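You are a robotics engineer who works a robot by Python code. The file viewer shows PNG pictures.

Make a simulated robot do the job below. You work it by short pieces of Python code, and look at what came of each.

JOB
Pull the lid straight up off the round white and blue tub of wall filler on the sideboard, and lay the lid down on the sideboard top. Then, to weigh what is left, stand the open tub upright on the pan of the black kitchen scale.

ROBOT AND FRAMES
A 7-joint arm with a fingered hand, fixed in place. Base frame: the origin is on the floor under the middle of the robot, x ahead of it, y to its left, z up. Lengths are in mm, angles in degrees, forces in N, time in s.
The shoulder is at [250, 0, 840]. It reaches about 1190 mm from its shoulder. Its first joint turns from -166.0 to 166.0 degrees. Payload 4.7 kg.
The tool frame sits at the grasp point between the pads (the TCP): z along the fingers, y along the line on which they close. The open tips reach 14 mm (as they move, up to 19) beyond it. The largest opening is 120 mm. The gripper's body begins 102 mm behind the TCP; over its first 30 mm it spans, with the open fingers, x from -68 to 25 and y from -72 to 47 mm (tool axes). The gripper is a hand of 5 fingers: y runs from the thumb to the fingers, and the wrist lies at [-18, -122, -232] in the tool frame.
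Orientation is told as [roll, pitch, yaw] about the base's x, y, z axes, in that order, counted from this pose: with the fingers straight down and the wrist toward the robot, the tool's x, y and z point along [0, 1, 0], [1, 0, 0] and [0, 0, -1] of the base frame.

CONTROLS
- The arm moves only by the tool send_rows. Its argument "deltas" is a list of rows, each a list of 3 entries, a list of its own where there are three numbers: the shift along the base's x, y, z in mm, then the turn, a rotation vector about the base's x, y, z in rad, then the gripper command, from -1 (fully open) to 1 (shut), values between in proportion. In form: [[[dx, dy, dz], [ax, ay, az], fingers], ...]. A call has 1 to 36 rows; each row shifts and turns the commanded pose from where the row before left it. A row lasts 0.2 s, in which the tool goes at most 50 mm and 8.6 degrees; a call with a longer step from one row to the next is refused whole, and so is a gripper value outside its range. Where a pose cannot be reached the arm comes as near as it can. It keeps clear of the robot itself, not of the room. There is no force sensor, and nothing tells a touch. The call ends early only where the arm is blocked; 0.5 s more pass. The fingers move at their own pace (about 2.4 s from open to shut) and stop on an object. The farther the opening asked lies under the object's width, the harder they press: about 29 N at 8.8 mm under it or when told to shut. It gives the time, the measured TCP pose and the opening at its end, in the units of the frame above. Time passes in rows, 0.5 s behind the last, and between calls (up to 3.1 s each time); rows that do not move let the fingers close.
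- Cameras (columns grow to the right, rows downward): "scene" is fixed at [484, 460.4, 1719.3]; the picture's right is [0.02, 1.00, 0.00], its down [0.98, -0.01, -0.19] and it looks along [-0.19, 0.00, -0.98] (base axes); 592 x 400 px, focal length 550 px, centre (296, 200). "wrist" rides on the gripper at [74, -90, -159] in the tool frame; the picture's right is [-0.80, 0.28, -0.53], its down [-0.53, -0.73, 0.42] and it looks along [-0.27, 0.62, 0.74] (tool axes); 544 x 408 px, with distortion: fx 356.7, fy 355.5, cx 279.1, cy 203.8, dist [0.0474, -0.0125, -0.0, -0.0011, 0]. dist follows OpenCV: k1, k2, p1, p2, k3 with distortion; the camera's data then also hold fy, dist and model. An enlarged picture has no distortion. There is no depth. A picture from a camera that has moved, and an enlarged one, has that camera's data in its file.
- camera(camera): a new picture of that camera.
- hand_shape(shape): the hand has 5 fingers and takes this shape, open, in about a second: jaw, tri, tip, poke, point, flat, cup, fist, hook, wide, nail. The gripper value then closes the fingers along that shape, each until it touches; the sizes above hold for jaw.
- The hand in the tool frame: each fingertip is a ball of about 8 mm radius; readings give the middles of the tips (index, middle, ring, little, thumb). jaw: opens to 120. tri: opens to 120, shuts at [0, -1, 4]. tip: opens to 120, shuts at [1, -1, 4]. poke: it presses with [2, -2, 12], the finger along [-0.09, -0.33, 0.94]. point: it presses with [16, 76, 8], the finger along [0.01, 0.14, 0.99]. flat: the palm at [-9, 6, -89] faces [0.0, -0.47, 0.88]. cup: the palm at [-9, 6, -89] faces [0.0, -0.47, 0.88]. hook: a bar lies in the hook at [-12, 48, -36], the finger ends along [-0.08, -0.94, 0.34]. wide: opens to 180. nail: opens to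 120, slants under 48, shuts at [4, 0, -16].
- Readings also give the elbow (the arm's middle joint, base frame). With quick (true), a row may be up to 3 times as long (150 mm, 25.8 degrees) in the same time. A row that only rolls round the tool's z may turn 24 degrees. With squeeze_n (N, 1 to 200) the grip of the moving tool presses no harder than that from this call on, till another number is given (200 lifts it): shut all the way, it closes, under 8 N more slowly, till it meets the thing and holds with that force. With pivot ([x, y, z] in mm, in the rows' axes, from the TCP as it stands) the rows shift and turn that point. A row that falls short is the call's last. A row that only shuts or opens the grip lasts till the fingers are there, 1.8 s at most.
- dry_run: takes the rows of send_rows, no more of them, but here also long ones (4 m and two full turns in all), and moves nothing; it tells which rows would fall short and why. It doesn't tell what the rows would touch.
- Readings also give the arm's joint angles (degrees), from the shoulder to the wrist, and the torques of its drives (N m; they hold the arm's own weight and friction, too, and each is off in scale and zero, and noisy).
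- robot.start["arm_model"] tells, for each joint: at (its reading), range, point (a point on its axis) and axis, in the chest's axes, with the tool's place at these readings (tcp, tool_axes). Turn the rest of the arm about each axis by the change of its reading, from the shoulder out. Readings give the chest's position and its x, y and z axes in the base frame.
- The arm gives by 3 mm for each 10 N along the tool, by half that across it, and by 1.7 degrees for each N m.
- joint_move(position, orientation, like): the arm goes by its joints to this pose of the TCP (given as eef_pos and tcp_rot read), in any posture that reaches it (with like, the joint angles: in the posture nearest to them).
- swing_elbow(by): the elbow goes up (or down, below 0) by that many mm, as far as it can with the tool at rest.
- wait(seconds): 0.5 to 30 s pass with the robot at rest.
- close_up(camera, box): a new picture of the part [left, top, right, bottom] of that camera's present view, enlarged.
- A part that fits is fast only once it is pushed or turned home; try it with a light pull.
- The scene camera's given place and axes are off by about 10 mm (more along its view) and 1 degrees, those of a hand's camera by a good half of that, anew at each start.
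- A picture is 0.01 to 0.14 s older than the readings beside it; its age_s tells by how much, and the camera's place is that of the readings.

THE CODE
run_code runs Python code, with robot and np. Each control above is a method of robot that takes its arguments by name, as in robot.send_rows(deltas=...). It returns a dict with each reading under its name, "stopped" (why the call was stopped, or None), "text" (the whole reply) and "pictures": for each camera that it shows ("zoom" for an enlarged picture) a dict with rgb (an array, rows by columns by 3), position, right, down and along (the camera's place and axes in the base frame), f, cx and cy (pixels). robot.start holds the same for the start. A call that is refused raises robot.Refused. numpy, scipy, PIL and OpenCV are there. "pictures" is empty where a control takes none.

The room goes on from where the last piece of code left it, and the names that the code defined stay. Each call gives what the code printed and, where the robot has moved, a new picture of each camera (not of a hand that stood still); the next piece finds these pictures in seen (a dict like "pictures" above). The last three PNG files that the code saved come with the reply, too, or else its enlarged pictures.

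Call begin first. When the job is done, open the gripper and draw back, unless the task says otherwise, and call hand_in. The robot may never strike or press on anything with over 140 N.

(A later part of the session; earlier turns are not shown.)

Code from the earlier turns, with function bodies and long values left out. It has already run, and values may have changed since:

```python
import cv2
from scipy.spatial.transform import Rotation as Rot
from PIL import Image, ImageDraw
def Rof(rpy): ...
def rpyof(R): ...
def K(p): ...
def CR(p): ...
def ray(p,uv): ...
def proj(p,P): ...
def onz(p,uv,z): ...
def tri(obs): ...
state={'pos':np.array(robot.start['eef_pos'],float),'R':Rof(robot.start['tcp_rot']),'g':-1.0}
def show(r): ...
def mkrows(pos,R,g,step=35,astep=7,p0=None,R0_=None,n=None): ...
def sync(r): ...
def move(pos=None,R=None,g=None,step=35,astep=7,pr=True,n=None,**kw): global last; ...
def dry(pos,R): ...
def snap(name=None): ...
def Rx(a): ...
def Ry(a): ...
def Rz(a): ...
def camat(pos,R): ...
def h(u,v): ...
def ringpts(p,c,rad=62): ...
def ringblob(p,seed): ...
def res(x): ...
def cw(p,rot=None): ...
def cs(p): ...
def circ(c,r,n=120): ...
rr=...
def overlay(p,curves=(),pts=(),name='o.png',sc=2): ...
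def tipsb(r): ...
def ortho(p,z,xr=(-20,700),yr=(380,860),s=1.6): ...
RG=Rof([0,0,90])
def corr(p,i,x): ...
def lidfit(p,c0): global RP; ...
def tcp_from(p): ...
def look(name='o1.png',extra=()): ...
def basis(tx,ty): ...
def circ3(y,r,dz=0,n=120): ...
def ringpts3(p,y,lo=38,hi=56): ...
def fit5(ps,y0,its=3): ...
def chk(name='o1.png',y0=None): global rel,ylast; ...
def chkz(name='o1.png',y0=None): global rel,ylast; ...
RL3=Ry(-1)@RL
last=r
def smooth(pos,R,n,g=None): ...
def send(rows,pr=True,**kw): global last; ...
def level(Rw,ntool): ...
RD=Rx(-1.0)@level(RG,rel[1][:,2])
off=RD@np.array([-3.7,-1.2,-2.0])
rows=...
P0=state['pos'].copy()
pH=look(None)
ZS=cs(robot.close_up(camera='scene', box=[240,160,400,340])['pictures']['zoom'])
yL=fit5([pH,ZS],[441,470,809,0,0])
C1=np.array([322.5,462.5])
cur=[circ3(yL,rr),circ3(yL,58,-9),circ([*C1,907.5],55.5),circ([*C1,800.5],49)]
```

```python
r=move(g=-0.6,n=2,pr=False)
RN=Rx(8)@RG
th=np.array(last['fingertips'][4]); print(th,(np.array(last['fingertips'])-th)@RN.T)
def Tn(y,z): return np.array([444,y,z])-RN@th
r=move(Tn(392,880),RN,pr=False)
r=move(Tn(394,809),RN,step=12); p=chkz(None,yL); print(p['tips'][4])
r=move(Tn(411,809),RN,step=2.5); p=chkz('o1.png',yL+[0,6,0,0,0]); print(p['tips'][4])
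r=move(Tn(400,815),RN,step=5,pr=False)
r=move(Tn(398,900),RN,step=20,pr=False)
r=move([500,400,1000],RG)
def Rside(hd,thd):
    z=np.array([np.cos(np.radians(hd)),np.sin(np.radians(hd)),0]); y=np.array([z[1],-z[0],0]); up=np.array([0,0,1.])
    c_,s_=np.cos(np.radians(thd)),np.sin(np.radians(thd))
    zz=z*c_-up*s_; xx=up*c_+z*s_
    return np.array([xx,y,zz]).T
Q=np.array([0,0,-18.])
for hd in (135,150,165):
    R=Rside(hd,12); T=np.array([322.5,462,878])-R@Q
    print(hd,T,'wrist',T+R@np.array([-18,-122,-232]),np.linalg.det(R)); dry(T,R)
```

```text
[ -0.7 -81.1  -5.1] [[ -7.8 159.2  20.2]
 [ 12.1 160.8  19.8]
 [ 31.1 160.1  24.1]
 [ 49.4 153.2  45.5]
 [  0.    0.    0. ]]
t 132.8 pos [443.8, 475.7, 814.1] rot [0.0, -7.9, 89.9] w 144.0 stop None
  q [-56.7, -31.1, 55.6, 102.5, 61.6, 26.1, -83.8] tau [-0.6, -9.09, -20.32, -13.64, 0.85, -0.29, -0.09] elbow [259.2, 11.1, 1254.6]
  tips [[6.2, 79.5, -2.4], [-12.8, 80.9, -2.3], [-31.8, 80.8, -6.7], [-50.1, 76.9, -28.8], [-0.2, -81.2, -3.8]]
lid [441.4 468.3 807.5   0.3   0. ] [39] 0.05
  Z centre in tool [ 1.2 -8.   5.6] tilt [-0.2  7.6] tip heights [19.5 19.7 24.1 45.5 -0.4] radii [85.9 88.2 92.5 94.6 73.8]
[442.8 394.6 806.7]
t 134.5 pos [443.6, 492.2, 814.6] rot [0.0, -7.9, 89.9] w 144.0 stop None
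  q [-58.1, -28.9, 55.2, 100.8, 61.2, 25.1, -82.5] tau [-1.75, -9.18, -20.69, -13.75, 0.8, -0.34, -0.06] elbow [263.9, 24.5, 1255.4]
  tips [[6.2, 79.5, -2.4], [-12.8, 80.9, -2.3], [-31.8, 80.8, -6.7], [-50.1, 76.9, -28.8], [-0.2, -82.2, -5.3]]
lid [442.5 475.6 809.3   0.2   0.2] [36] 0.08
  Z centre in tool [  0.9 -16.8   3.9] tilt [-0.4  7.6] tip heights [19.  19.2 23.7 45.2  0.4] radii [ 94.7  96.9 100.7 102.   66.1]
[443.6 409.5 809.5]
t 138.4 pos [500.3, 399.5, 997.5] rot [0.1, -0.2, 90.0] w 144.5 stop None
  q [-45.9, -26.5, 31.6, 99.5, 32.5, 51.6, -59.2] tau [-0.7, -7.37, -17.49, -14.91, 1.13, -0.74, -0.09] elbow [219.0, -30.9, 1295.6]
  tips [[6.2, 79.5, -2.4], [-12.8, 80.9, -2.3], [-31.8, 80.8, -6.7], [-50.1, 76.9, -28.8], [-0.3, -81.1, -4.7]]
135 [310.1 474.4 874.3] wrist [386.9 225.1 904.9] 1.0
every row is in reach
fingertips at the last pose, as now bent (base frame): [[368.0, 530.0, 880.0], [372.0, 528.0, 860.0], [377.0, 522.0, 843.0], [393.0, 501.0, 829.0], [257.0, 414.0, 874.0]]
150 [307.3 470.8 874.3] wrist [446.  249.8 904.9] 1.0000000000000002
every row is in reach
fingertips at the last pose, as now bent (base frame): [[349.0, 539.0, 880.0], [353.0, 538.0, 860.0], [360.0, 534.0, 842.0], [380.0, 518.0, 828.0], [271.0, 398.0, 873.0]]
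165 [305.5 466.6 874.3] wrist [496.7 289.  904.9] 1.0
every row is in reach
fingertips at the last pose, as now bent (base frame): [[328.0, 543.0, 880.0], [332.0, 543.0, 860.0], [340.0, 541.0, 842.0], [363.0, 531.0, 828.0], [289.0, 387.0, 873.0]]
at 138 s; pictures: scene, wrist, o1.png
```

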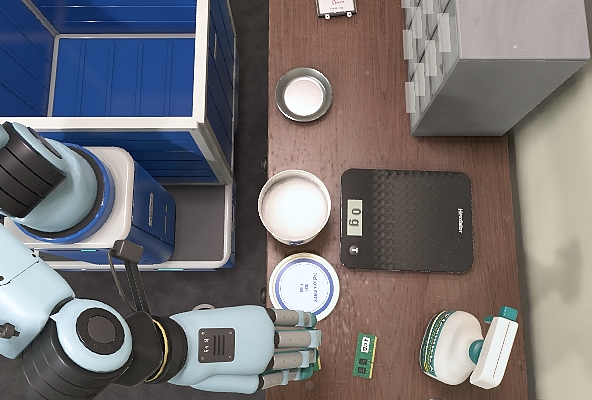

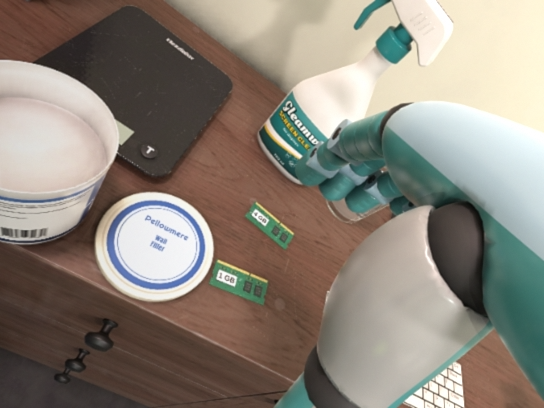

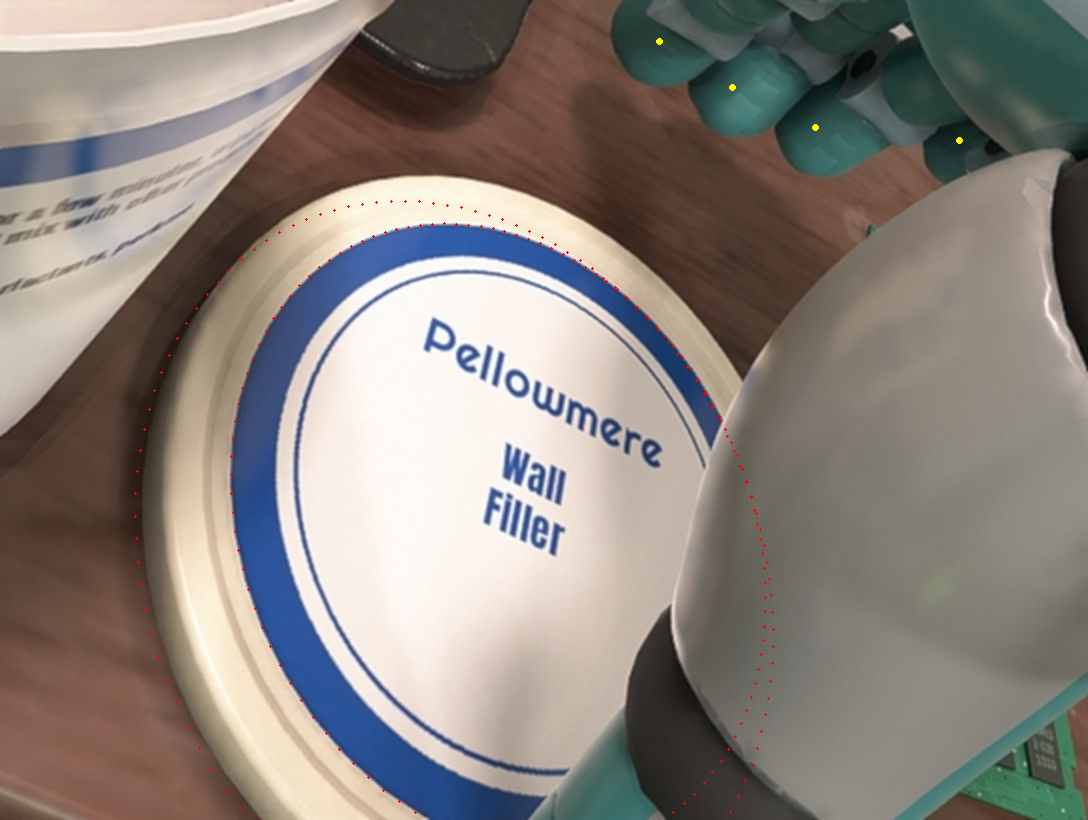

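```python
HD=140; RS=Rside(HD,10); ap=np.array([np.cos(np.radians(HD)),np.sin(np.radians(HD)),0])
TUB=np.array([322.5,462.0,882]); TG=TUB-RS@Q
RS2=Rside(130,10); TD=np.array([329,664,882+19])-RS2@Q
pre=TG-110*ap
rows=[];p0=state['pos'];Ra=state['R']
for P,R in [(pre+[20,-10,110],RS),(pre,RS),(TG,RS),(TG+[0,0,50],RS),(TD+[0,0,30],RS2),(TD,RS2),(TD-110*np.array([np.cos(np.radians(130)),np.sin(np.radians(130)),0]),RS2)]:
    rows+=mkrows(P,R,-0.8,100,20,p0=p0,R0_=Ra); p0=P;Ra=R
print(len(rows)); print(robot.dry_run(deltas=rows)['text'])
r=move(pre+[20,-10,110],RS,g=-0.8)
```

```text
16
every row is in reach
fingertips at the last pose, as now bent (base frame): [[451.0, 643.0, 904.0], [454.0, 641.0, 884.0], [458.0, 636.0, 866.0], [471.0, 614.0, 851.0], [330.0, 537.0, 897.0]]
t 141.6 pos [413.5, 392.4, 988.0] rot [80.0, 0.0, 50.0] w 162.6 stop None
  q [-29.6, -32.6, 43.9, 122.1, 95.9, 72.0, -49.3] tau [-1.57, -5.71, -15.91, -11.97, 1.59, 1.43, -0.27] elbow [214.2, -22.3, 1277.2]
  tips [[7.3, 88.8, -11.2], [-12.9, 90.5, -10.1], [-31.8, 90.1, -15.1], [-51.9, 86.2, -38.6], [0.1, -90.3, -10.1]]
at 142 s; pictures: scene, wrist
```

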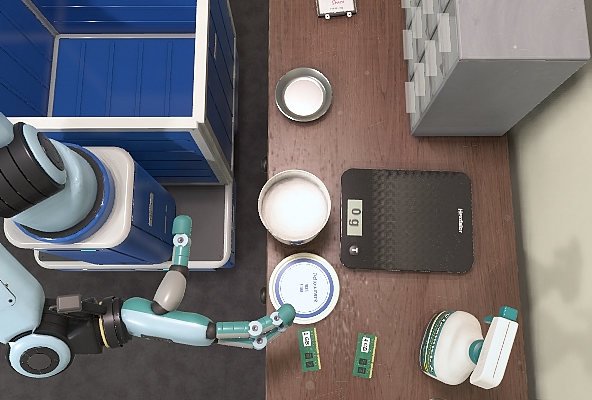

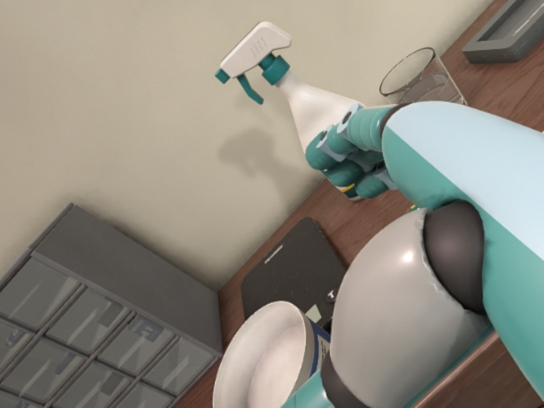

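```python
r=move(pre,RS,step=25)
cur=[circ([*TUB[:2],907.5],55.5),circ([*TUB[:2],800.5],49)]
p=look('o1.png'); print(p['tips'])
r=move(TG-45*ap,RS,step=15)
p=look('o2.png'); print(p['tips'])
def top(name='o3.png',box=[170,140,380,330],curves=None):
    Z=cs(robot.close_up(camera='scene', box=box)['pictures']['zoom']); overlay(Z,cur if curves is None else curves,tipsb(last),name=name); return Z
Z=top()
```

```text
t 143.3 pos [393.2, 402.5, 876.6] rot [80.0, 0.0, 50.0] w 162.6 stop None
  q [-33.3, -28.5, 55.9, 122.2, 104.1, 72.7, -66.5] tau [-1.74, -6.7, -16.75, -9.72, 1.19, 1.77, -0.32] elbow [278.4, 19.4, 1249.9]
  tips [[7.3, 88.8, -11.2], [-12.9, 90.5, -10.1], [-31.8, 90.1, -15.1], [-51.9, 86.2, -38.6], [0.1, -90.3, -10.1]]
tcp [393.5 399.8 875.3] [79.7  0.  49.9]
[[458.1 461.4 884.4]
 [461.1 461.1 864.3]
 [467.2 455.5 846.6]
 [485.1 435.3 831. ]
 [343.  324.3 877.2]]
t 144.7 pos [342.7, 445.2, 876.6] rot [80.0, 0.1, 50.0] w 162.6 stop None
  q [-46.4, -30.7, 56.7, 123.3, 116.2, 66.2, -68.5] tau [-1.69, -6.74, -17.05, -9.7, 1.03, 1.82, -0.32] elbow [262.1, 13.8, 1247.6]
  tips [[7.3, 88.8, -11.2], [-12.9, 90.5, -10.1], [-31.8, 90.1, -15.1], [-51.9, 86.2, -38.6], [0.1, -90.3, -10.1]]
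tcp [343.9 443.4 876.6] [79.8  0.  50. ]
[[408.5 505.2 885.7]
 [411.5 504.9 865.7]
 [417.5 499.3 847.9]
 [435.5 479.1 832.3]
 [293.5 367.9 878.5]]
at 145 s; pictures: scene, wrist, o1.png, o2.png, o3.png
```

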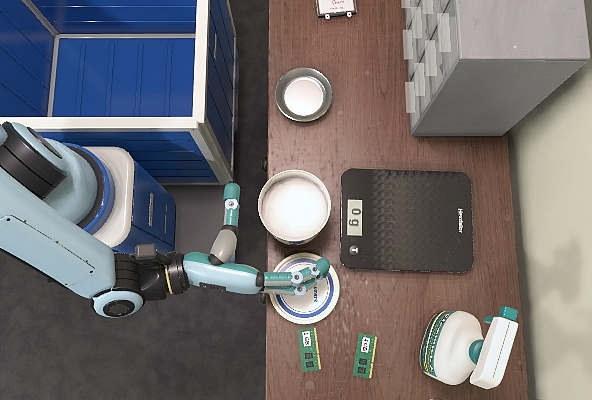

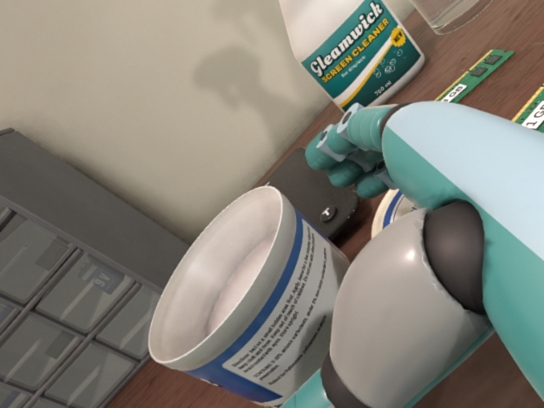

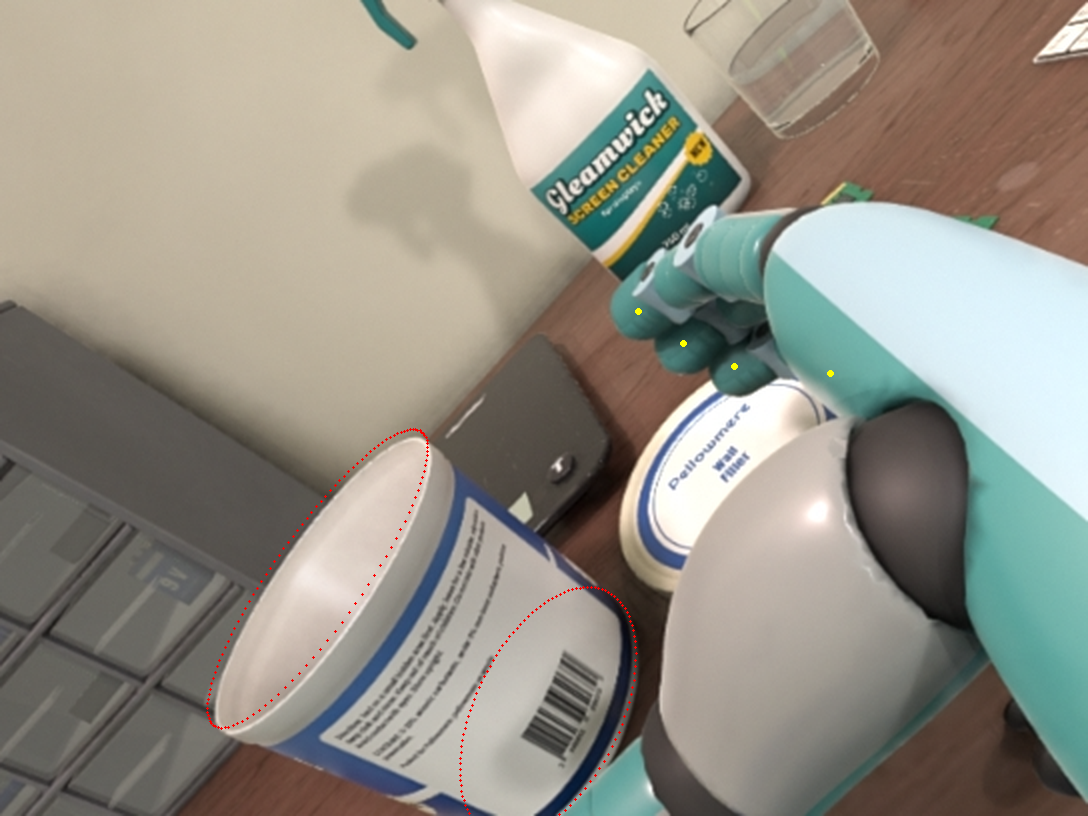

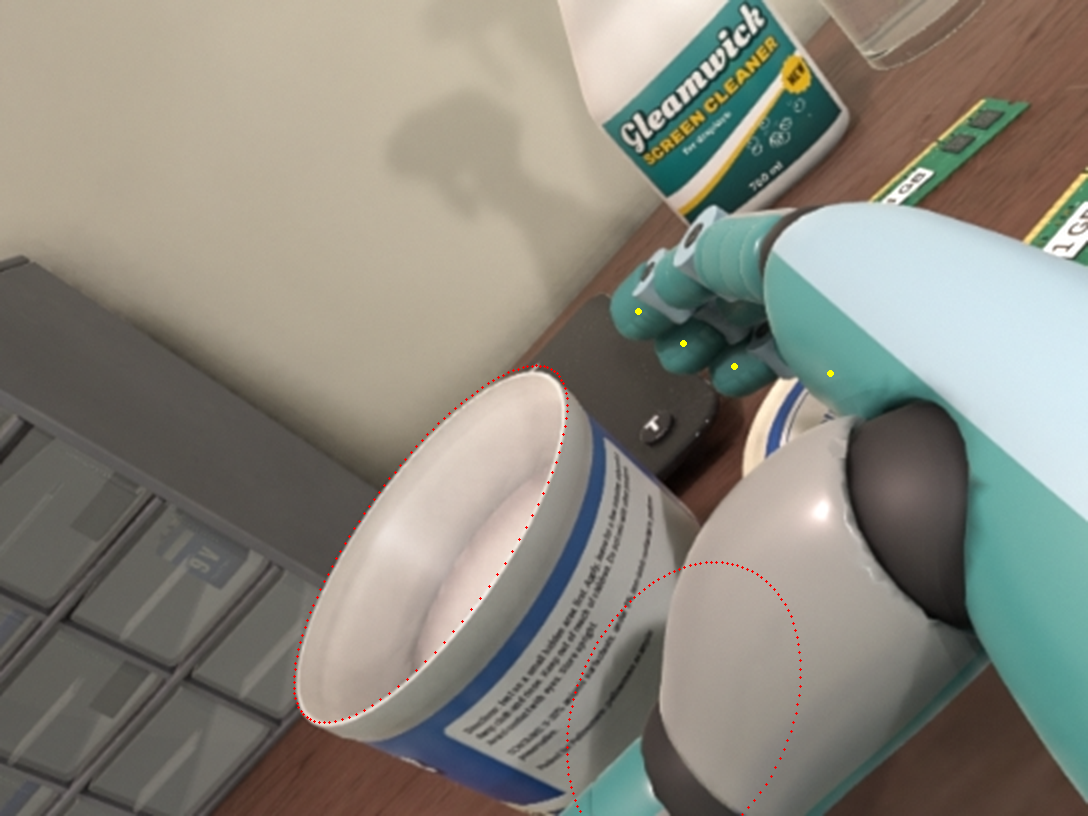

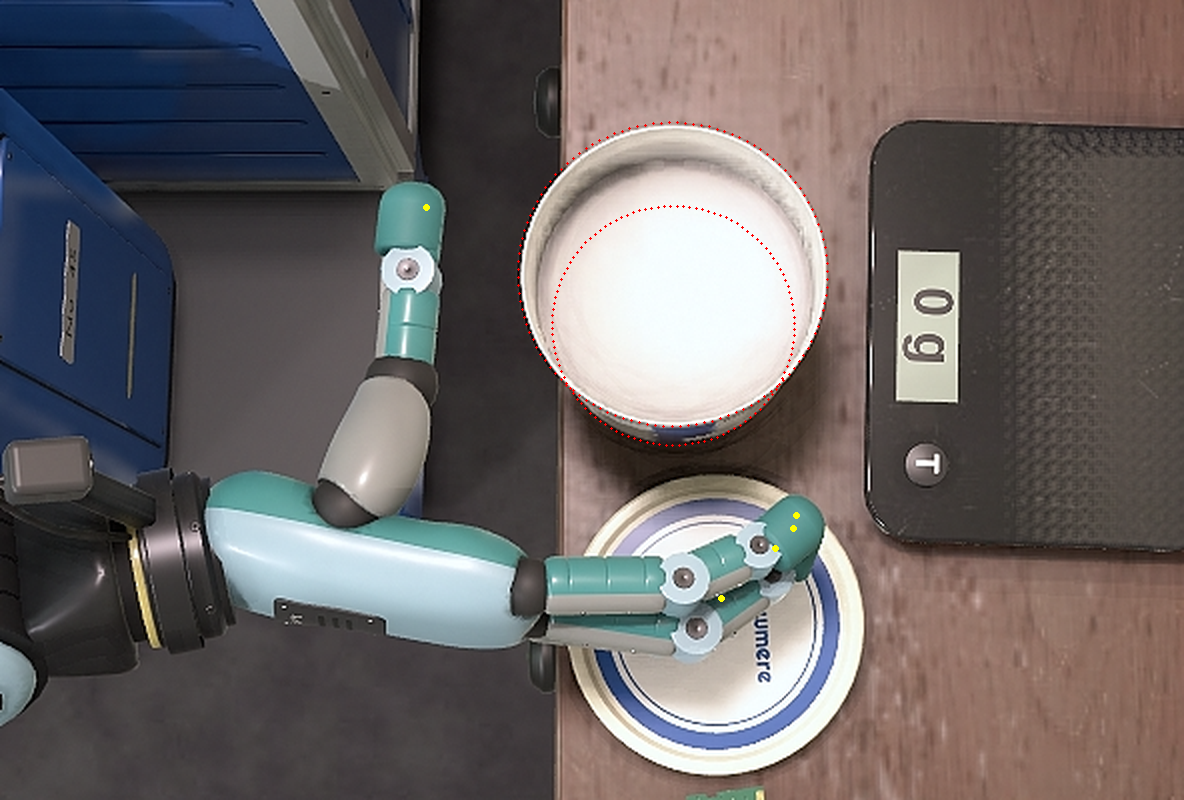

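```python
r=move(TG,RS,step=9)
p=look('o1.png'); print(p['tips'],TG)
Z=top('o2.png')
```

```text
t 146.4 pos [308.4, 471.6, 877.6] rot [80.0, 0.0, 50.0] w 162.6 stop None
  q [-55.5, -31.6, 57.7, 122.7, 125.0, 62.0, -70.8] tau [-1.67, -6.34, -17.13, -10.62, 0.9, 1.86, -0.32] elbow [260.9, 10.6, 1248.7]
  tips [[7.3, 88.8, -11.2], [-12.9, 90.5, -10.1], [-31.8, 90.1, -15.1], [-51.9, 86.2, -38.6], [0.1, -90.3, -10.1]]
tcp [311.7 471.1 876.2] [79.7 -0.  49.9]
[[376.4 532.8 885.5]
 [379.4 532.5 865.4]
 [385.5 526.9 847.7]
 [403.4 506.7 832.1]
 [261.2 395.7 878.1]] [308.9 473.4 878.9]
at 146 s; pictures: scene, wrist, o1.png, o2.png
```

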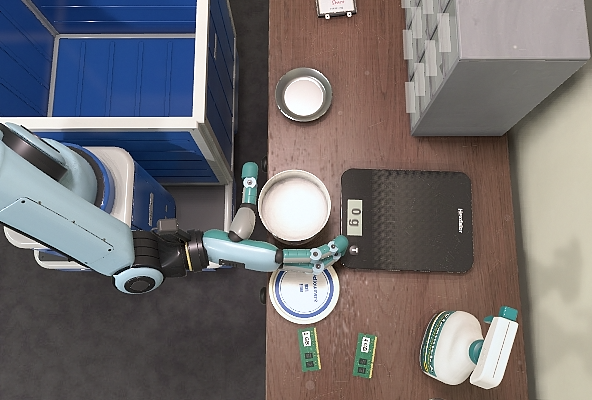

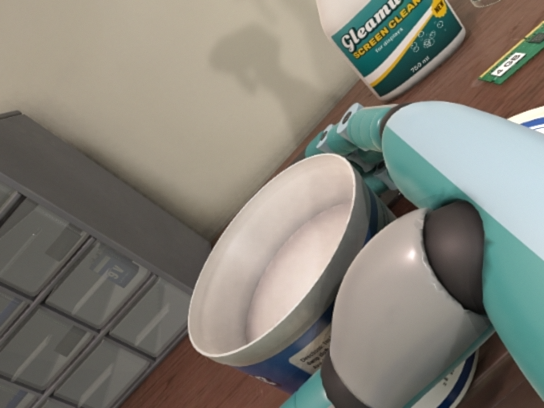

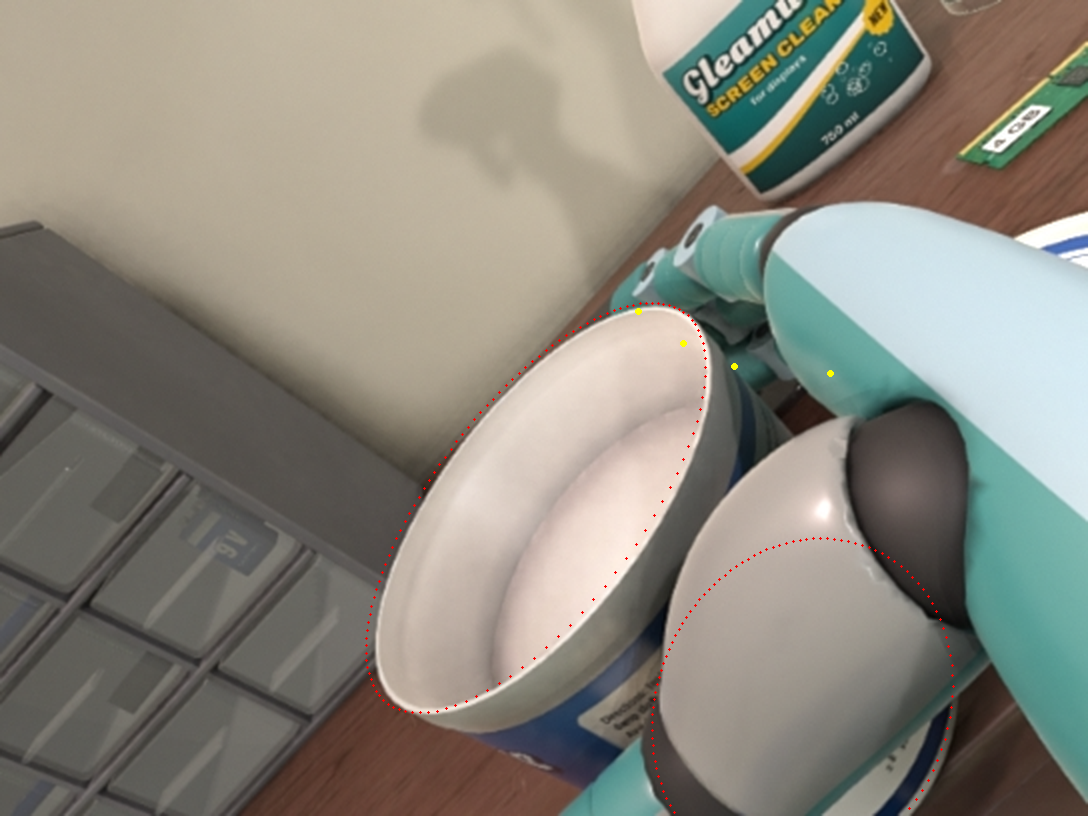

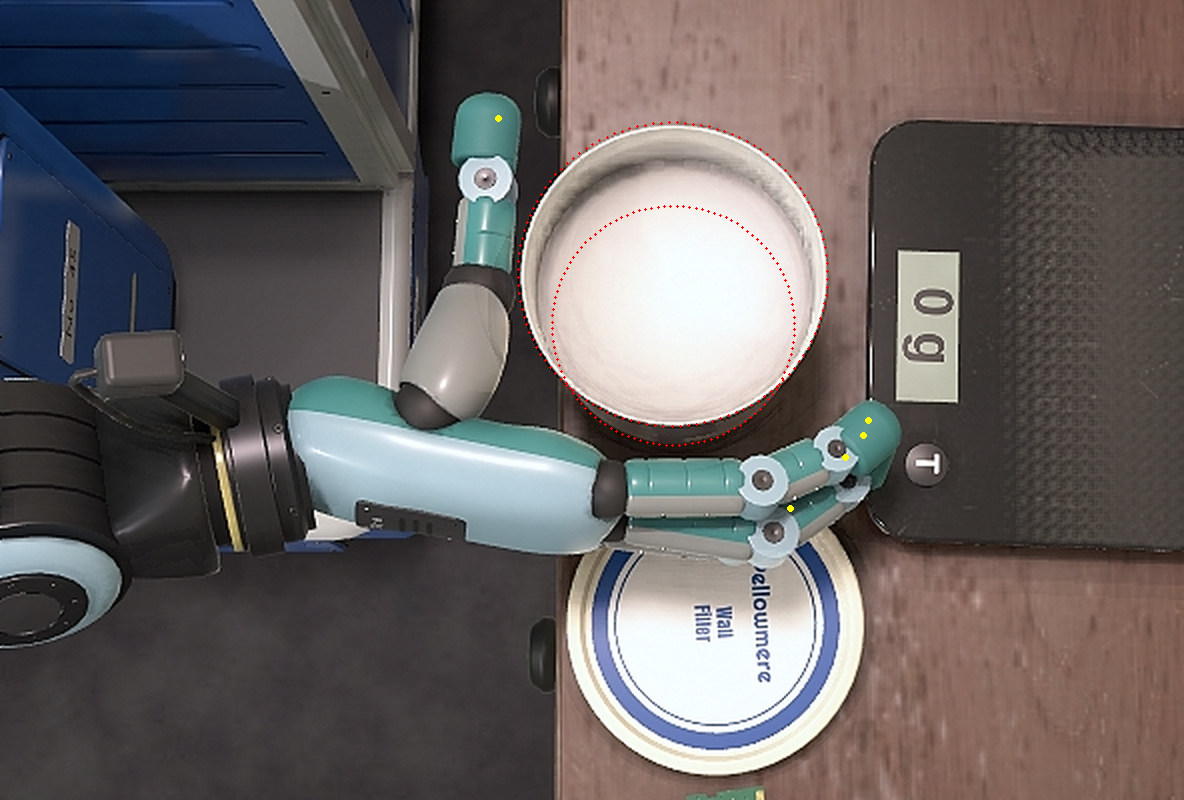

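```python
TG2=TG-2*RS[:,1]
r=move(TG2,RS,pr=False)
r=move(g=-0.5,n=3,squeeze_n=5); Z=top('o1.png')
r=move(g=0.3,n=8,squeeze_n=5); Z=top('o2.png'); p=look('o3.png')
```

```text
t 148.9 pos [307.4, 471.7, 876.5] rot [80.0, 0.0, 50.0] w 133.1 stop None
  q [-55.6, -31.7, 57.7, 122.9, 125.1, 61.9, -70.8] tau [-1.14, -6.53, -17.43, -10.26, 0.84, 1.91, -0.25] elbow [262.5, 13.4, 1247.1]
  tips [[6.9, 76.0, 0.1], [-12.9, 75.7, 0.0], [-32.1, 77.1, -4.1], [-50.8, 74.4, -26.7], [0.1, -77.1, -0.8]]
t 151.1 pos [307.4, 471.6, 876.6] rot [79.9, -0.1, 49.8] w 111.1 stop None
  q [-55.6, -31.7, 57.7, 122.9, 125.2, 62.0, -70.9] tau [-1.01, -6.42, -17.42, -10.44, 0.92, 1.85, -0.22] elbow [255.8, 14.3, 1248.3]
  tips [[7.1, 71.6, 2.1], [-13.1, 57.8, 5.2], [-32.8, 59.8, -0.4], [-50.9, 60.6, -18.9], [-0.3, -60.6, 4.4]]
tcp [309.4 470.3 877.9] [79.7 -0.1 50. ]
at 151 s; pictures: scene, wrist, o1.png, o2.png, o3.png
```

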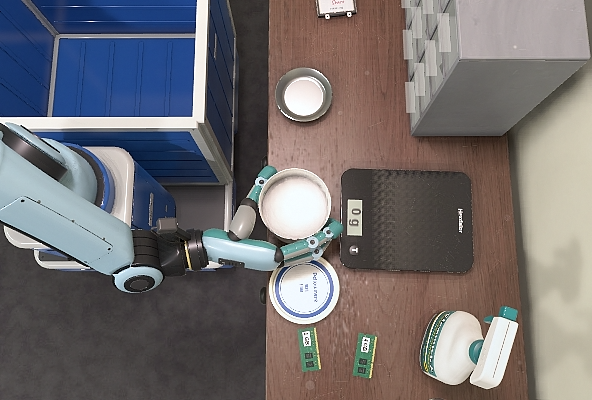

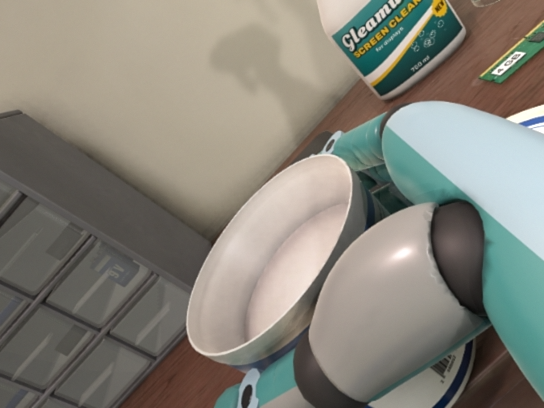

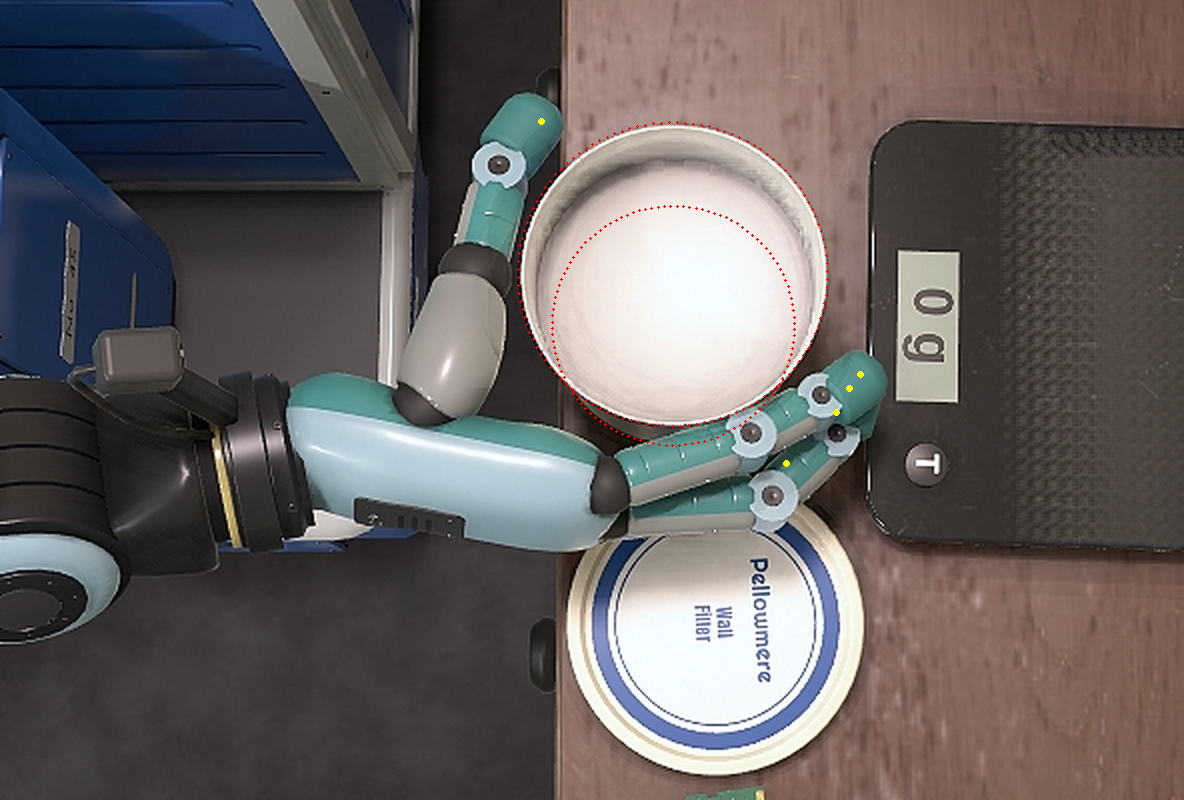

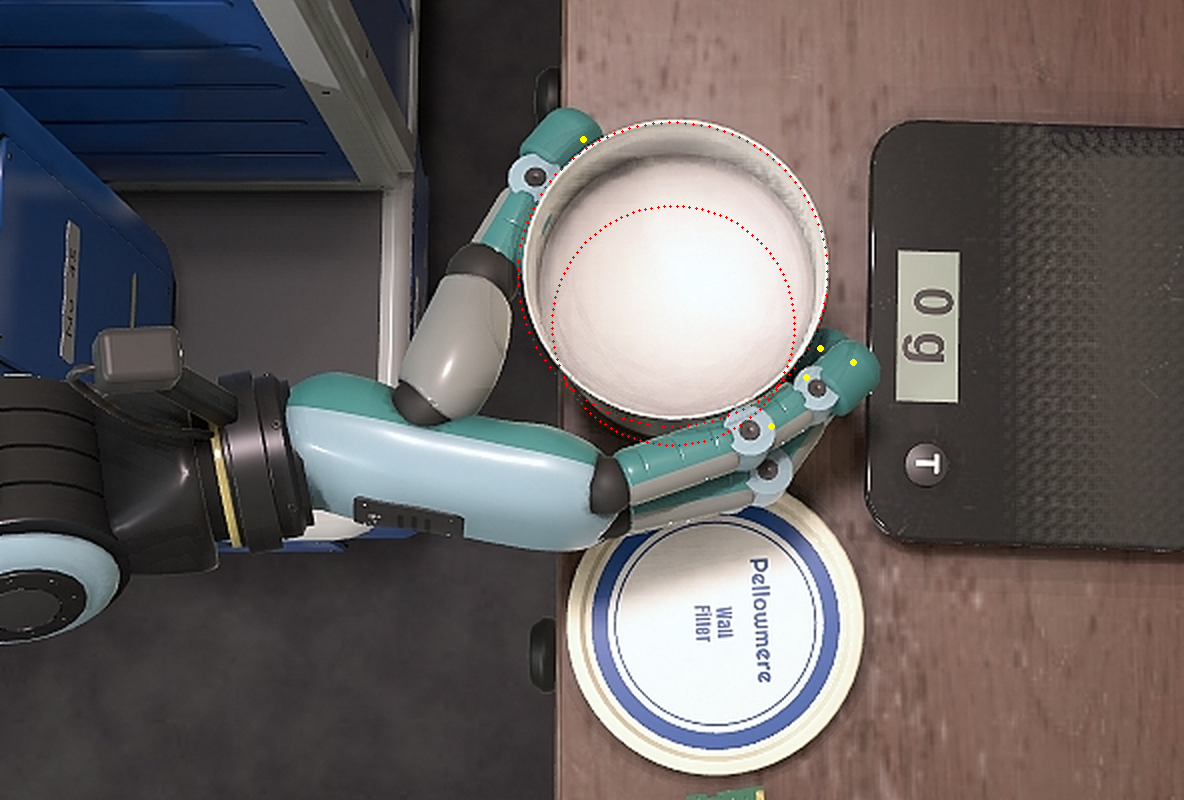

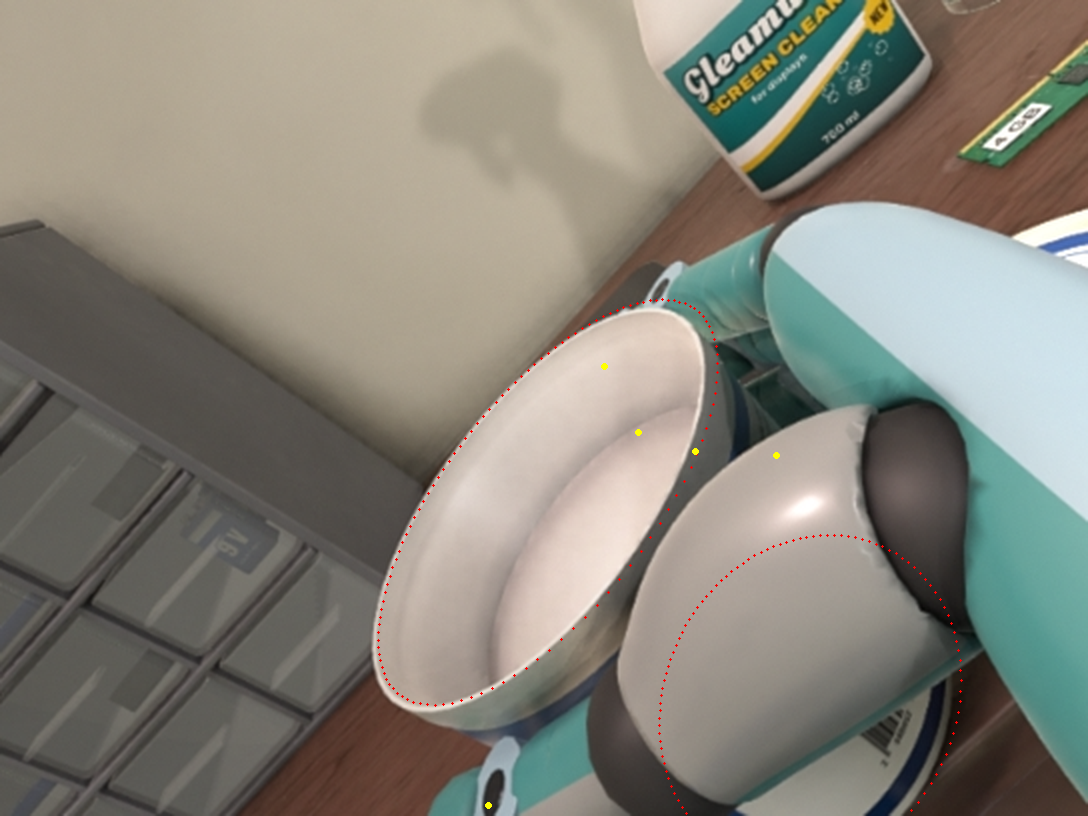

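```python
r=move(g=1.0,n=4,squeeze_n=25); pa=look('o1.png'); 
r=move(TG2+[0,0,10],RS,step=2); pb=look('o2.png'); Z=top('o3.png')
```

```text
t 152.8 pos [307.7, 471.7, 876.9] rot [80.2, -0.2, 49.9] w 100.8 stop None
  q [-55.6, -31.7, 57.9, 122.8, 125.3, 62.4, -71.0] tau [-1.49, -6.44, -16.54, -9.35, 0.35, 1.73, -0.26] elbow [258.7, 13.1, 1247.5]
  tips [[7.2, 68.5, 3.9], [-12.6, 54.5, 6.4], [-32.7, 55.2, 0.5], [-50.4, 56.3, -17.8], [-0.1, -58.0, 3.0]]
tcp [310.  471.1 876.9] [80.  -0.2 49.9]
t 154.3 pos [306.0, 472.2, 885.8] rot [80.0, 0.1, 49.8] w 97.5 stop None
  q [-55.8, -32.3, 56.5, 123.3, 124.7, 61.2, -69.5] tau [-1.38, -8.96, -21.37, -13.38, 1.67, 3.56, 0.0] elbow [255.4, 9.5, 1248.6]
  tips [[5.5, 64.3, 4.8], [-14.0, 53.6, 5.8], [-33.2, 56.0, 0.6], [-51.6, 57.2, -17.1], [-1.2, -58.1, 3.4]]
tcp [308.3 470.1 886.1] [79.9  0.  50. ]
at 154 s; pictures: scene, wrist, o1.png, o2.png, o3.png
```

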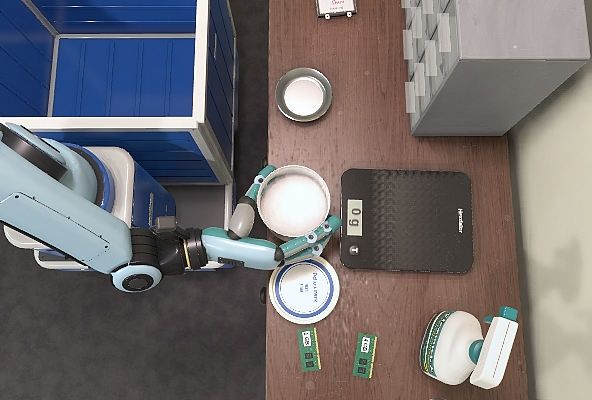

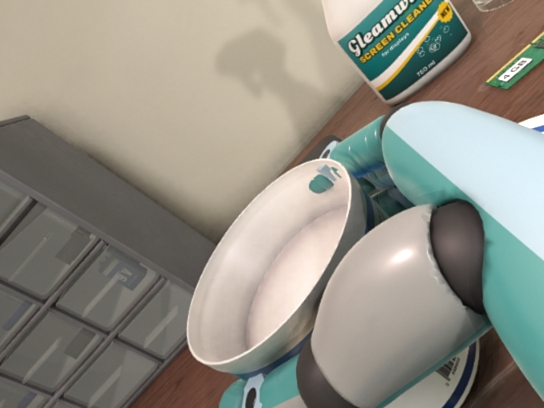

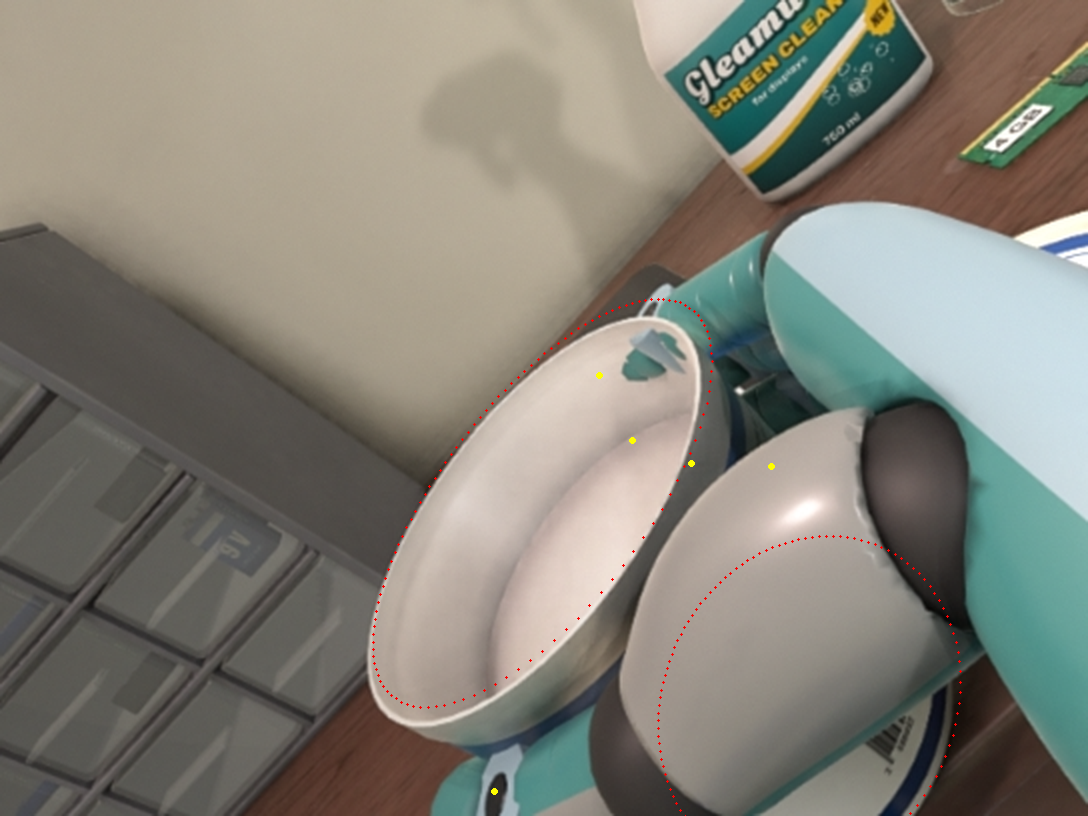

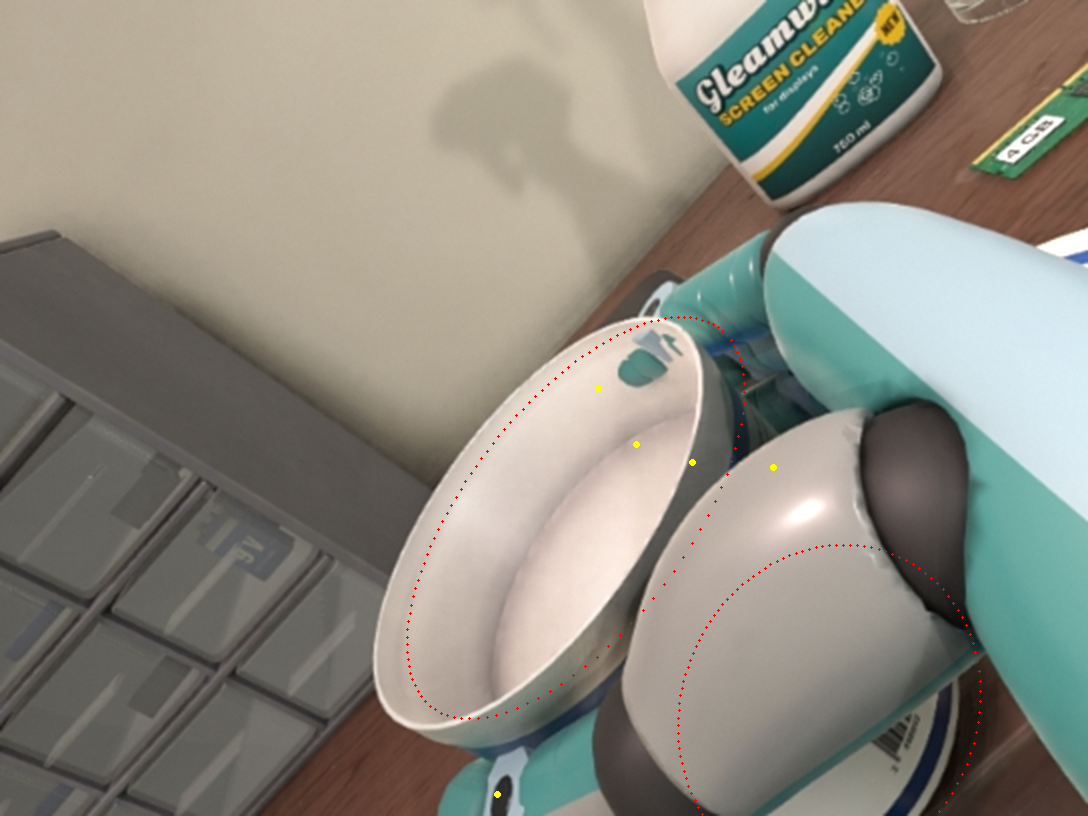

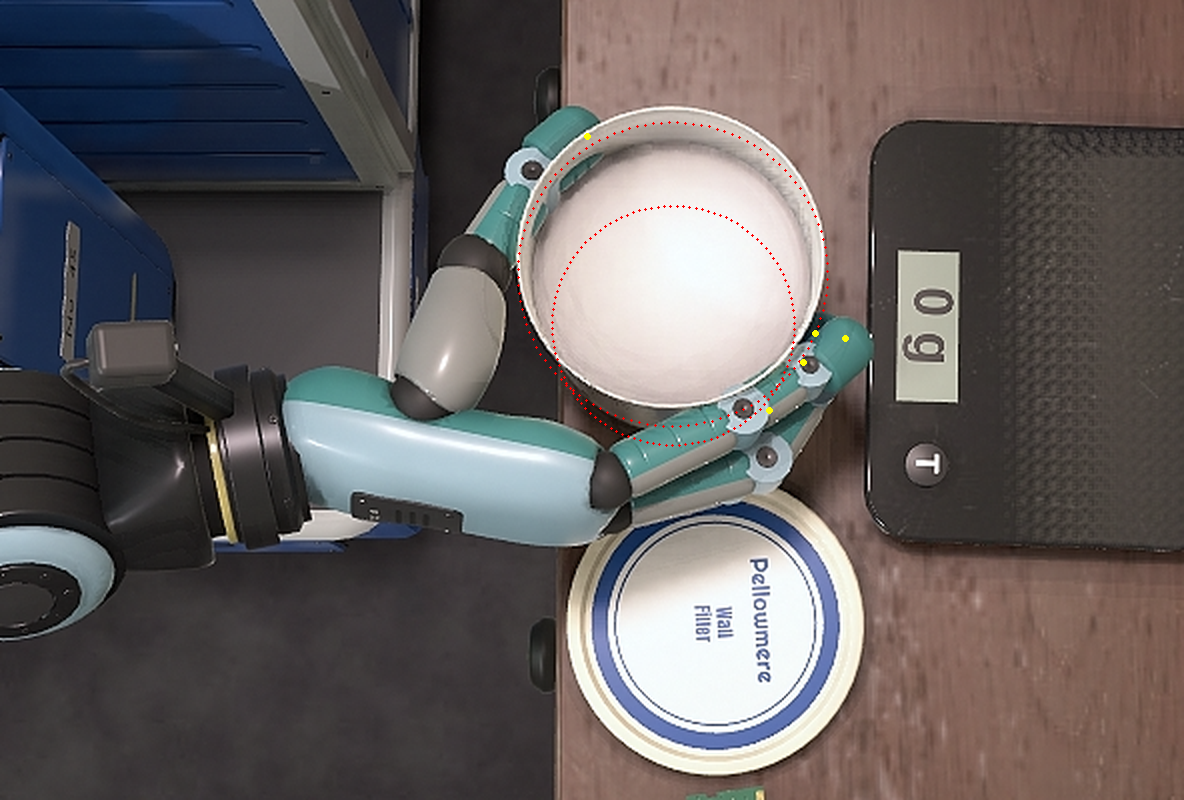

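```python
r=move(TG2+[0,0,16],RS,step=2,squeeze_n=19); pc=look('o1.png')
r=robot.wait(seconds=3); last=r; show(r); pd=look('o2.png')
def mask_diff(a,b,name):
    A=cv2.cvtColor(a['rgb'],cv2.COLOR_RGB2GRAY);B_=cv2.cvtColor(b['rgb'],cv2.COLOR_RGB2GRAY)
    Image.fromarray(np.dstack([A,B_,B_])[130:408,160:420]).resize((1040,1112),Image.LANCZOS).save(name)
mask_diff(pb,pd,'o3.png')
```

```text
t 155.4 pos [307.5, 471.2, 891.2] rot [80.1, 0.1, 49.8] w 96.1 stop None
  q [-55.6, -32.7, 55.7, 123.6, 124.1, 60.8, -68.6] tau [-1.66, -8.33, -21.42, -13.97, 1.88, 3.58, -0.02] elbow [252.2, 4.0, 1250.7]
  tips [[5.5, 64.3, 4.8], [-14.2, 54.6, 4.9], [-32.4, 54.8, 1.4], [-51.2, 55.8, -16.8], [-0.6, -58.6, 2.9]]
tcp [308.8 470.2 892.8] [79.9  0.1 49.9]
t 158.4 pos [307.5, 471.3, 891.3] rot [80.1, 0.1, 49.8] w 98.1 stop None
  q [-55.6, -32.7, 55.7, 123.5, 124.1, 60.8, -68.6] tau [-1.12, -8.42, -21.32, -13.79, 1.85, 3.62, 0.0] elbow [252.2, 4.0, 1250.7]
  tips [[7.2, 66.9, 3.7], [-14.2, 54.6, 4.9], [-32.9, 56.5, 0.5], [-51.2, 55.8, -16.8], [-1.8, -59.2, 2.6]]
tcp [308.8 470.3 892.9] [80.   0.1 49.9]
at 158 s; pictures: scene, wrist, o1.png, o2.png, o3.png
```

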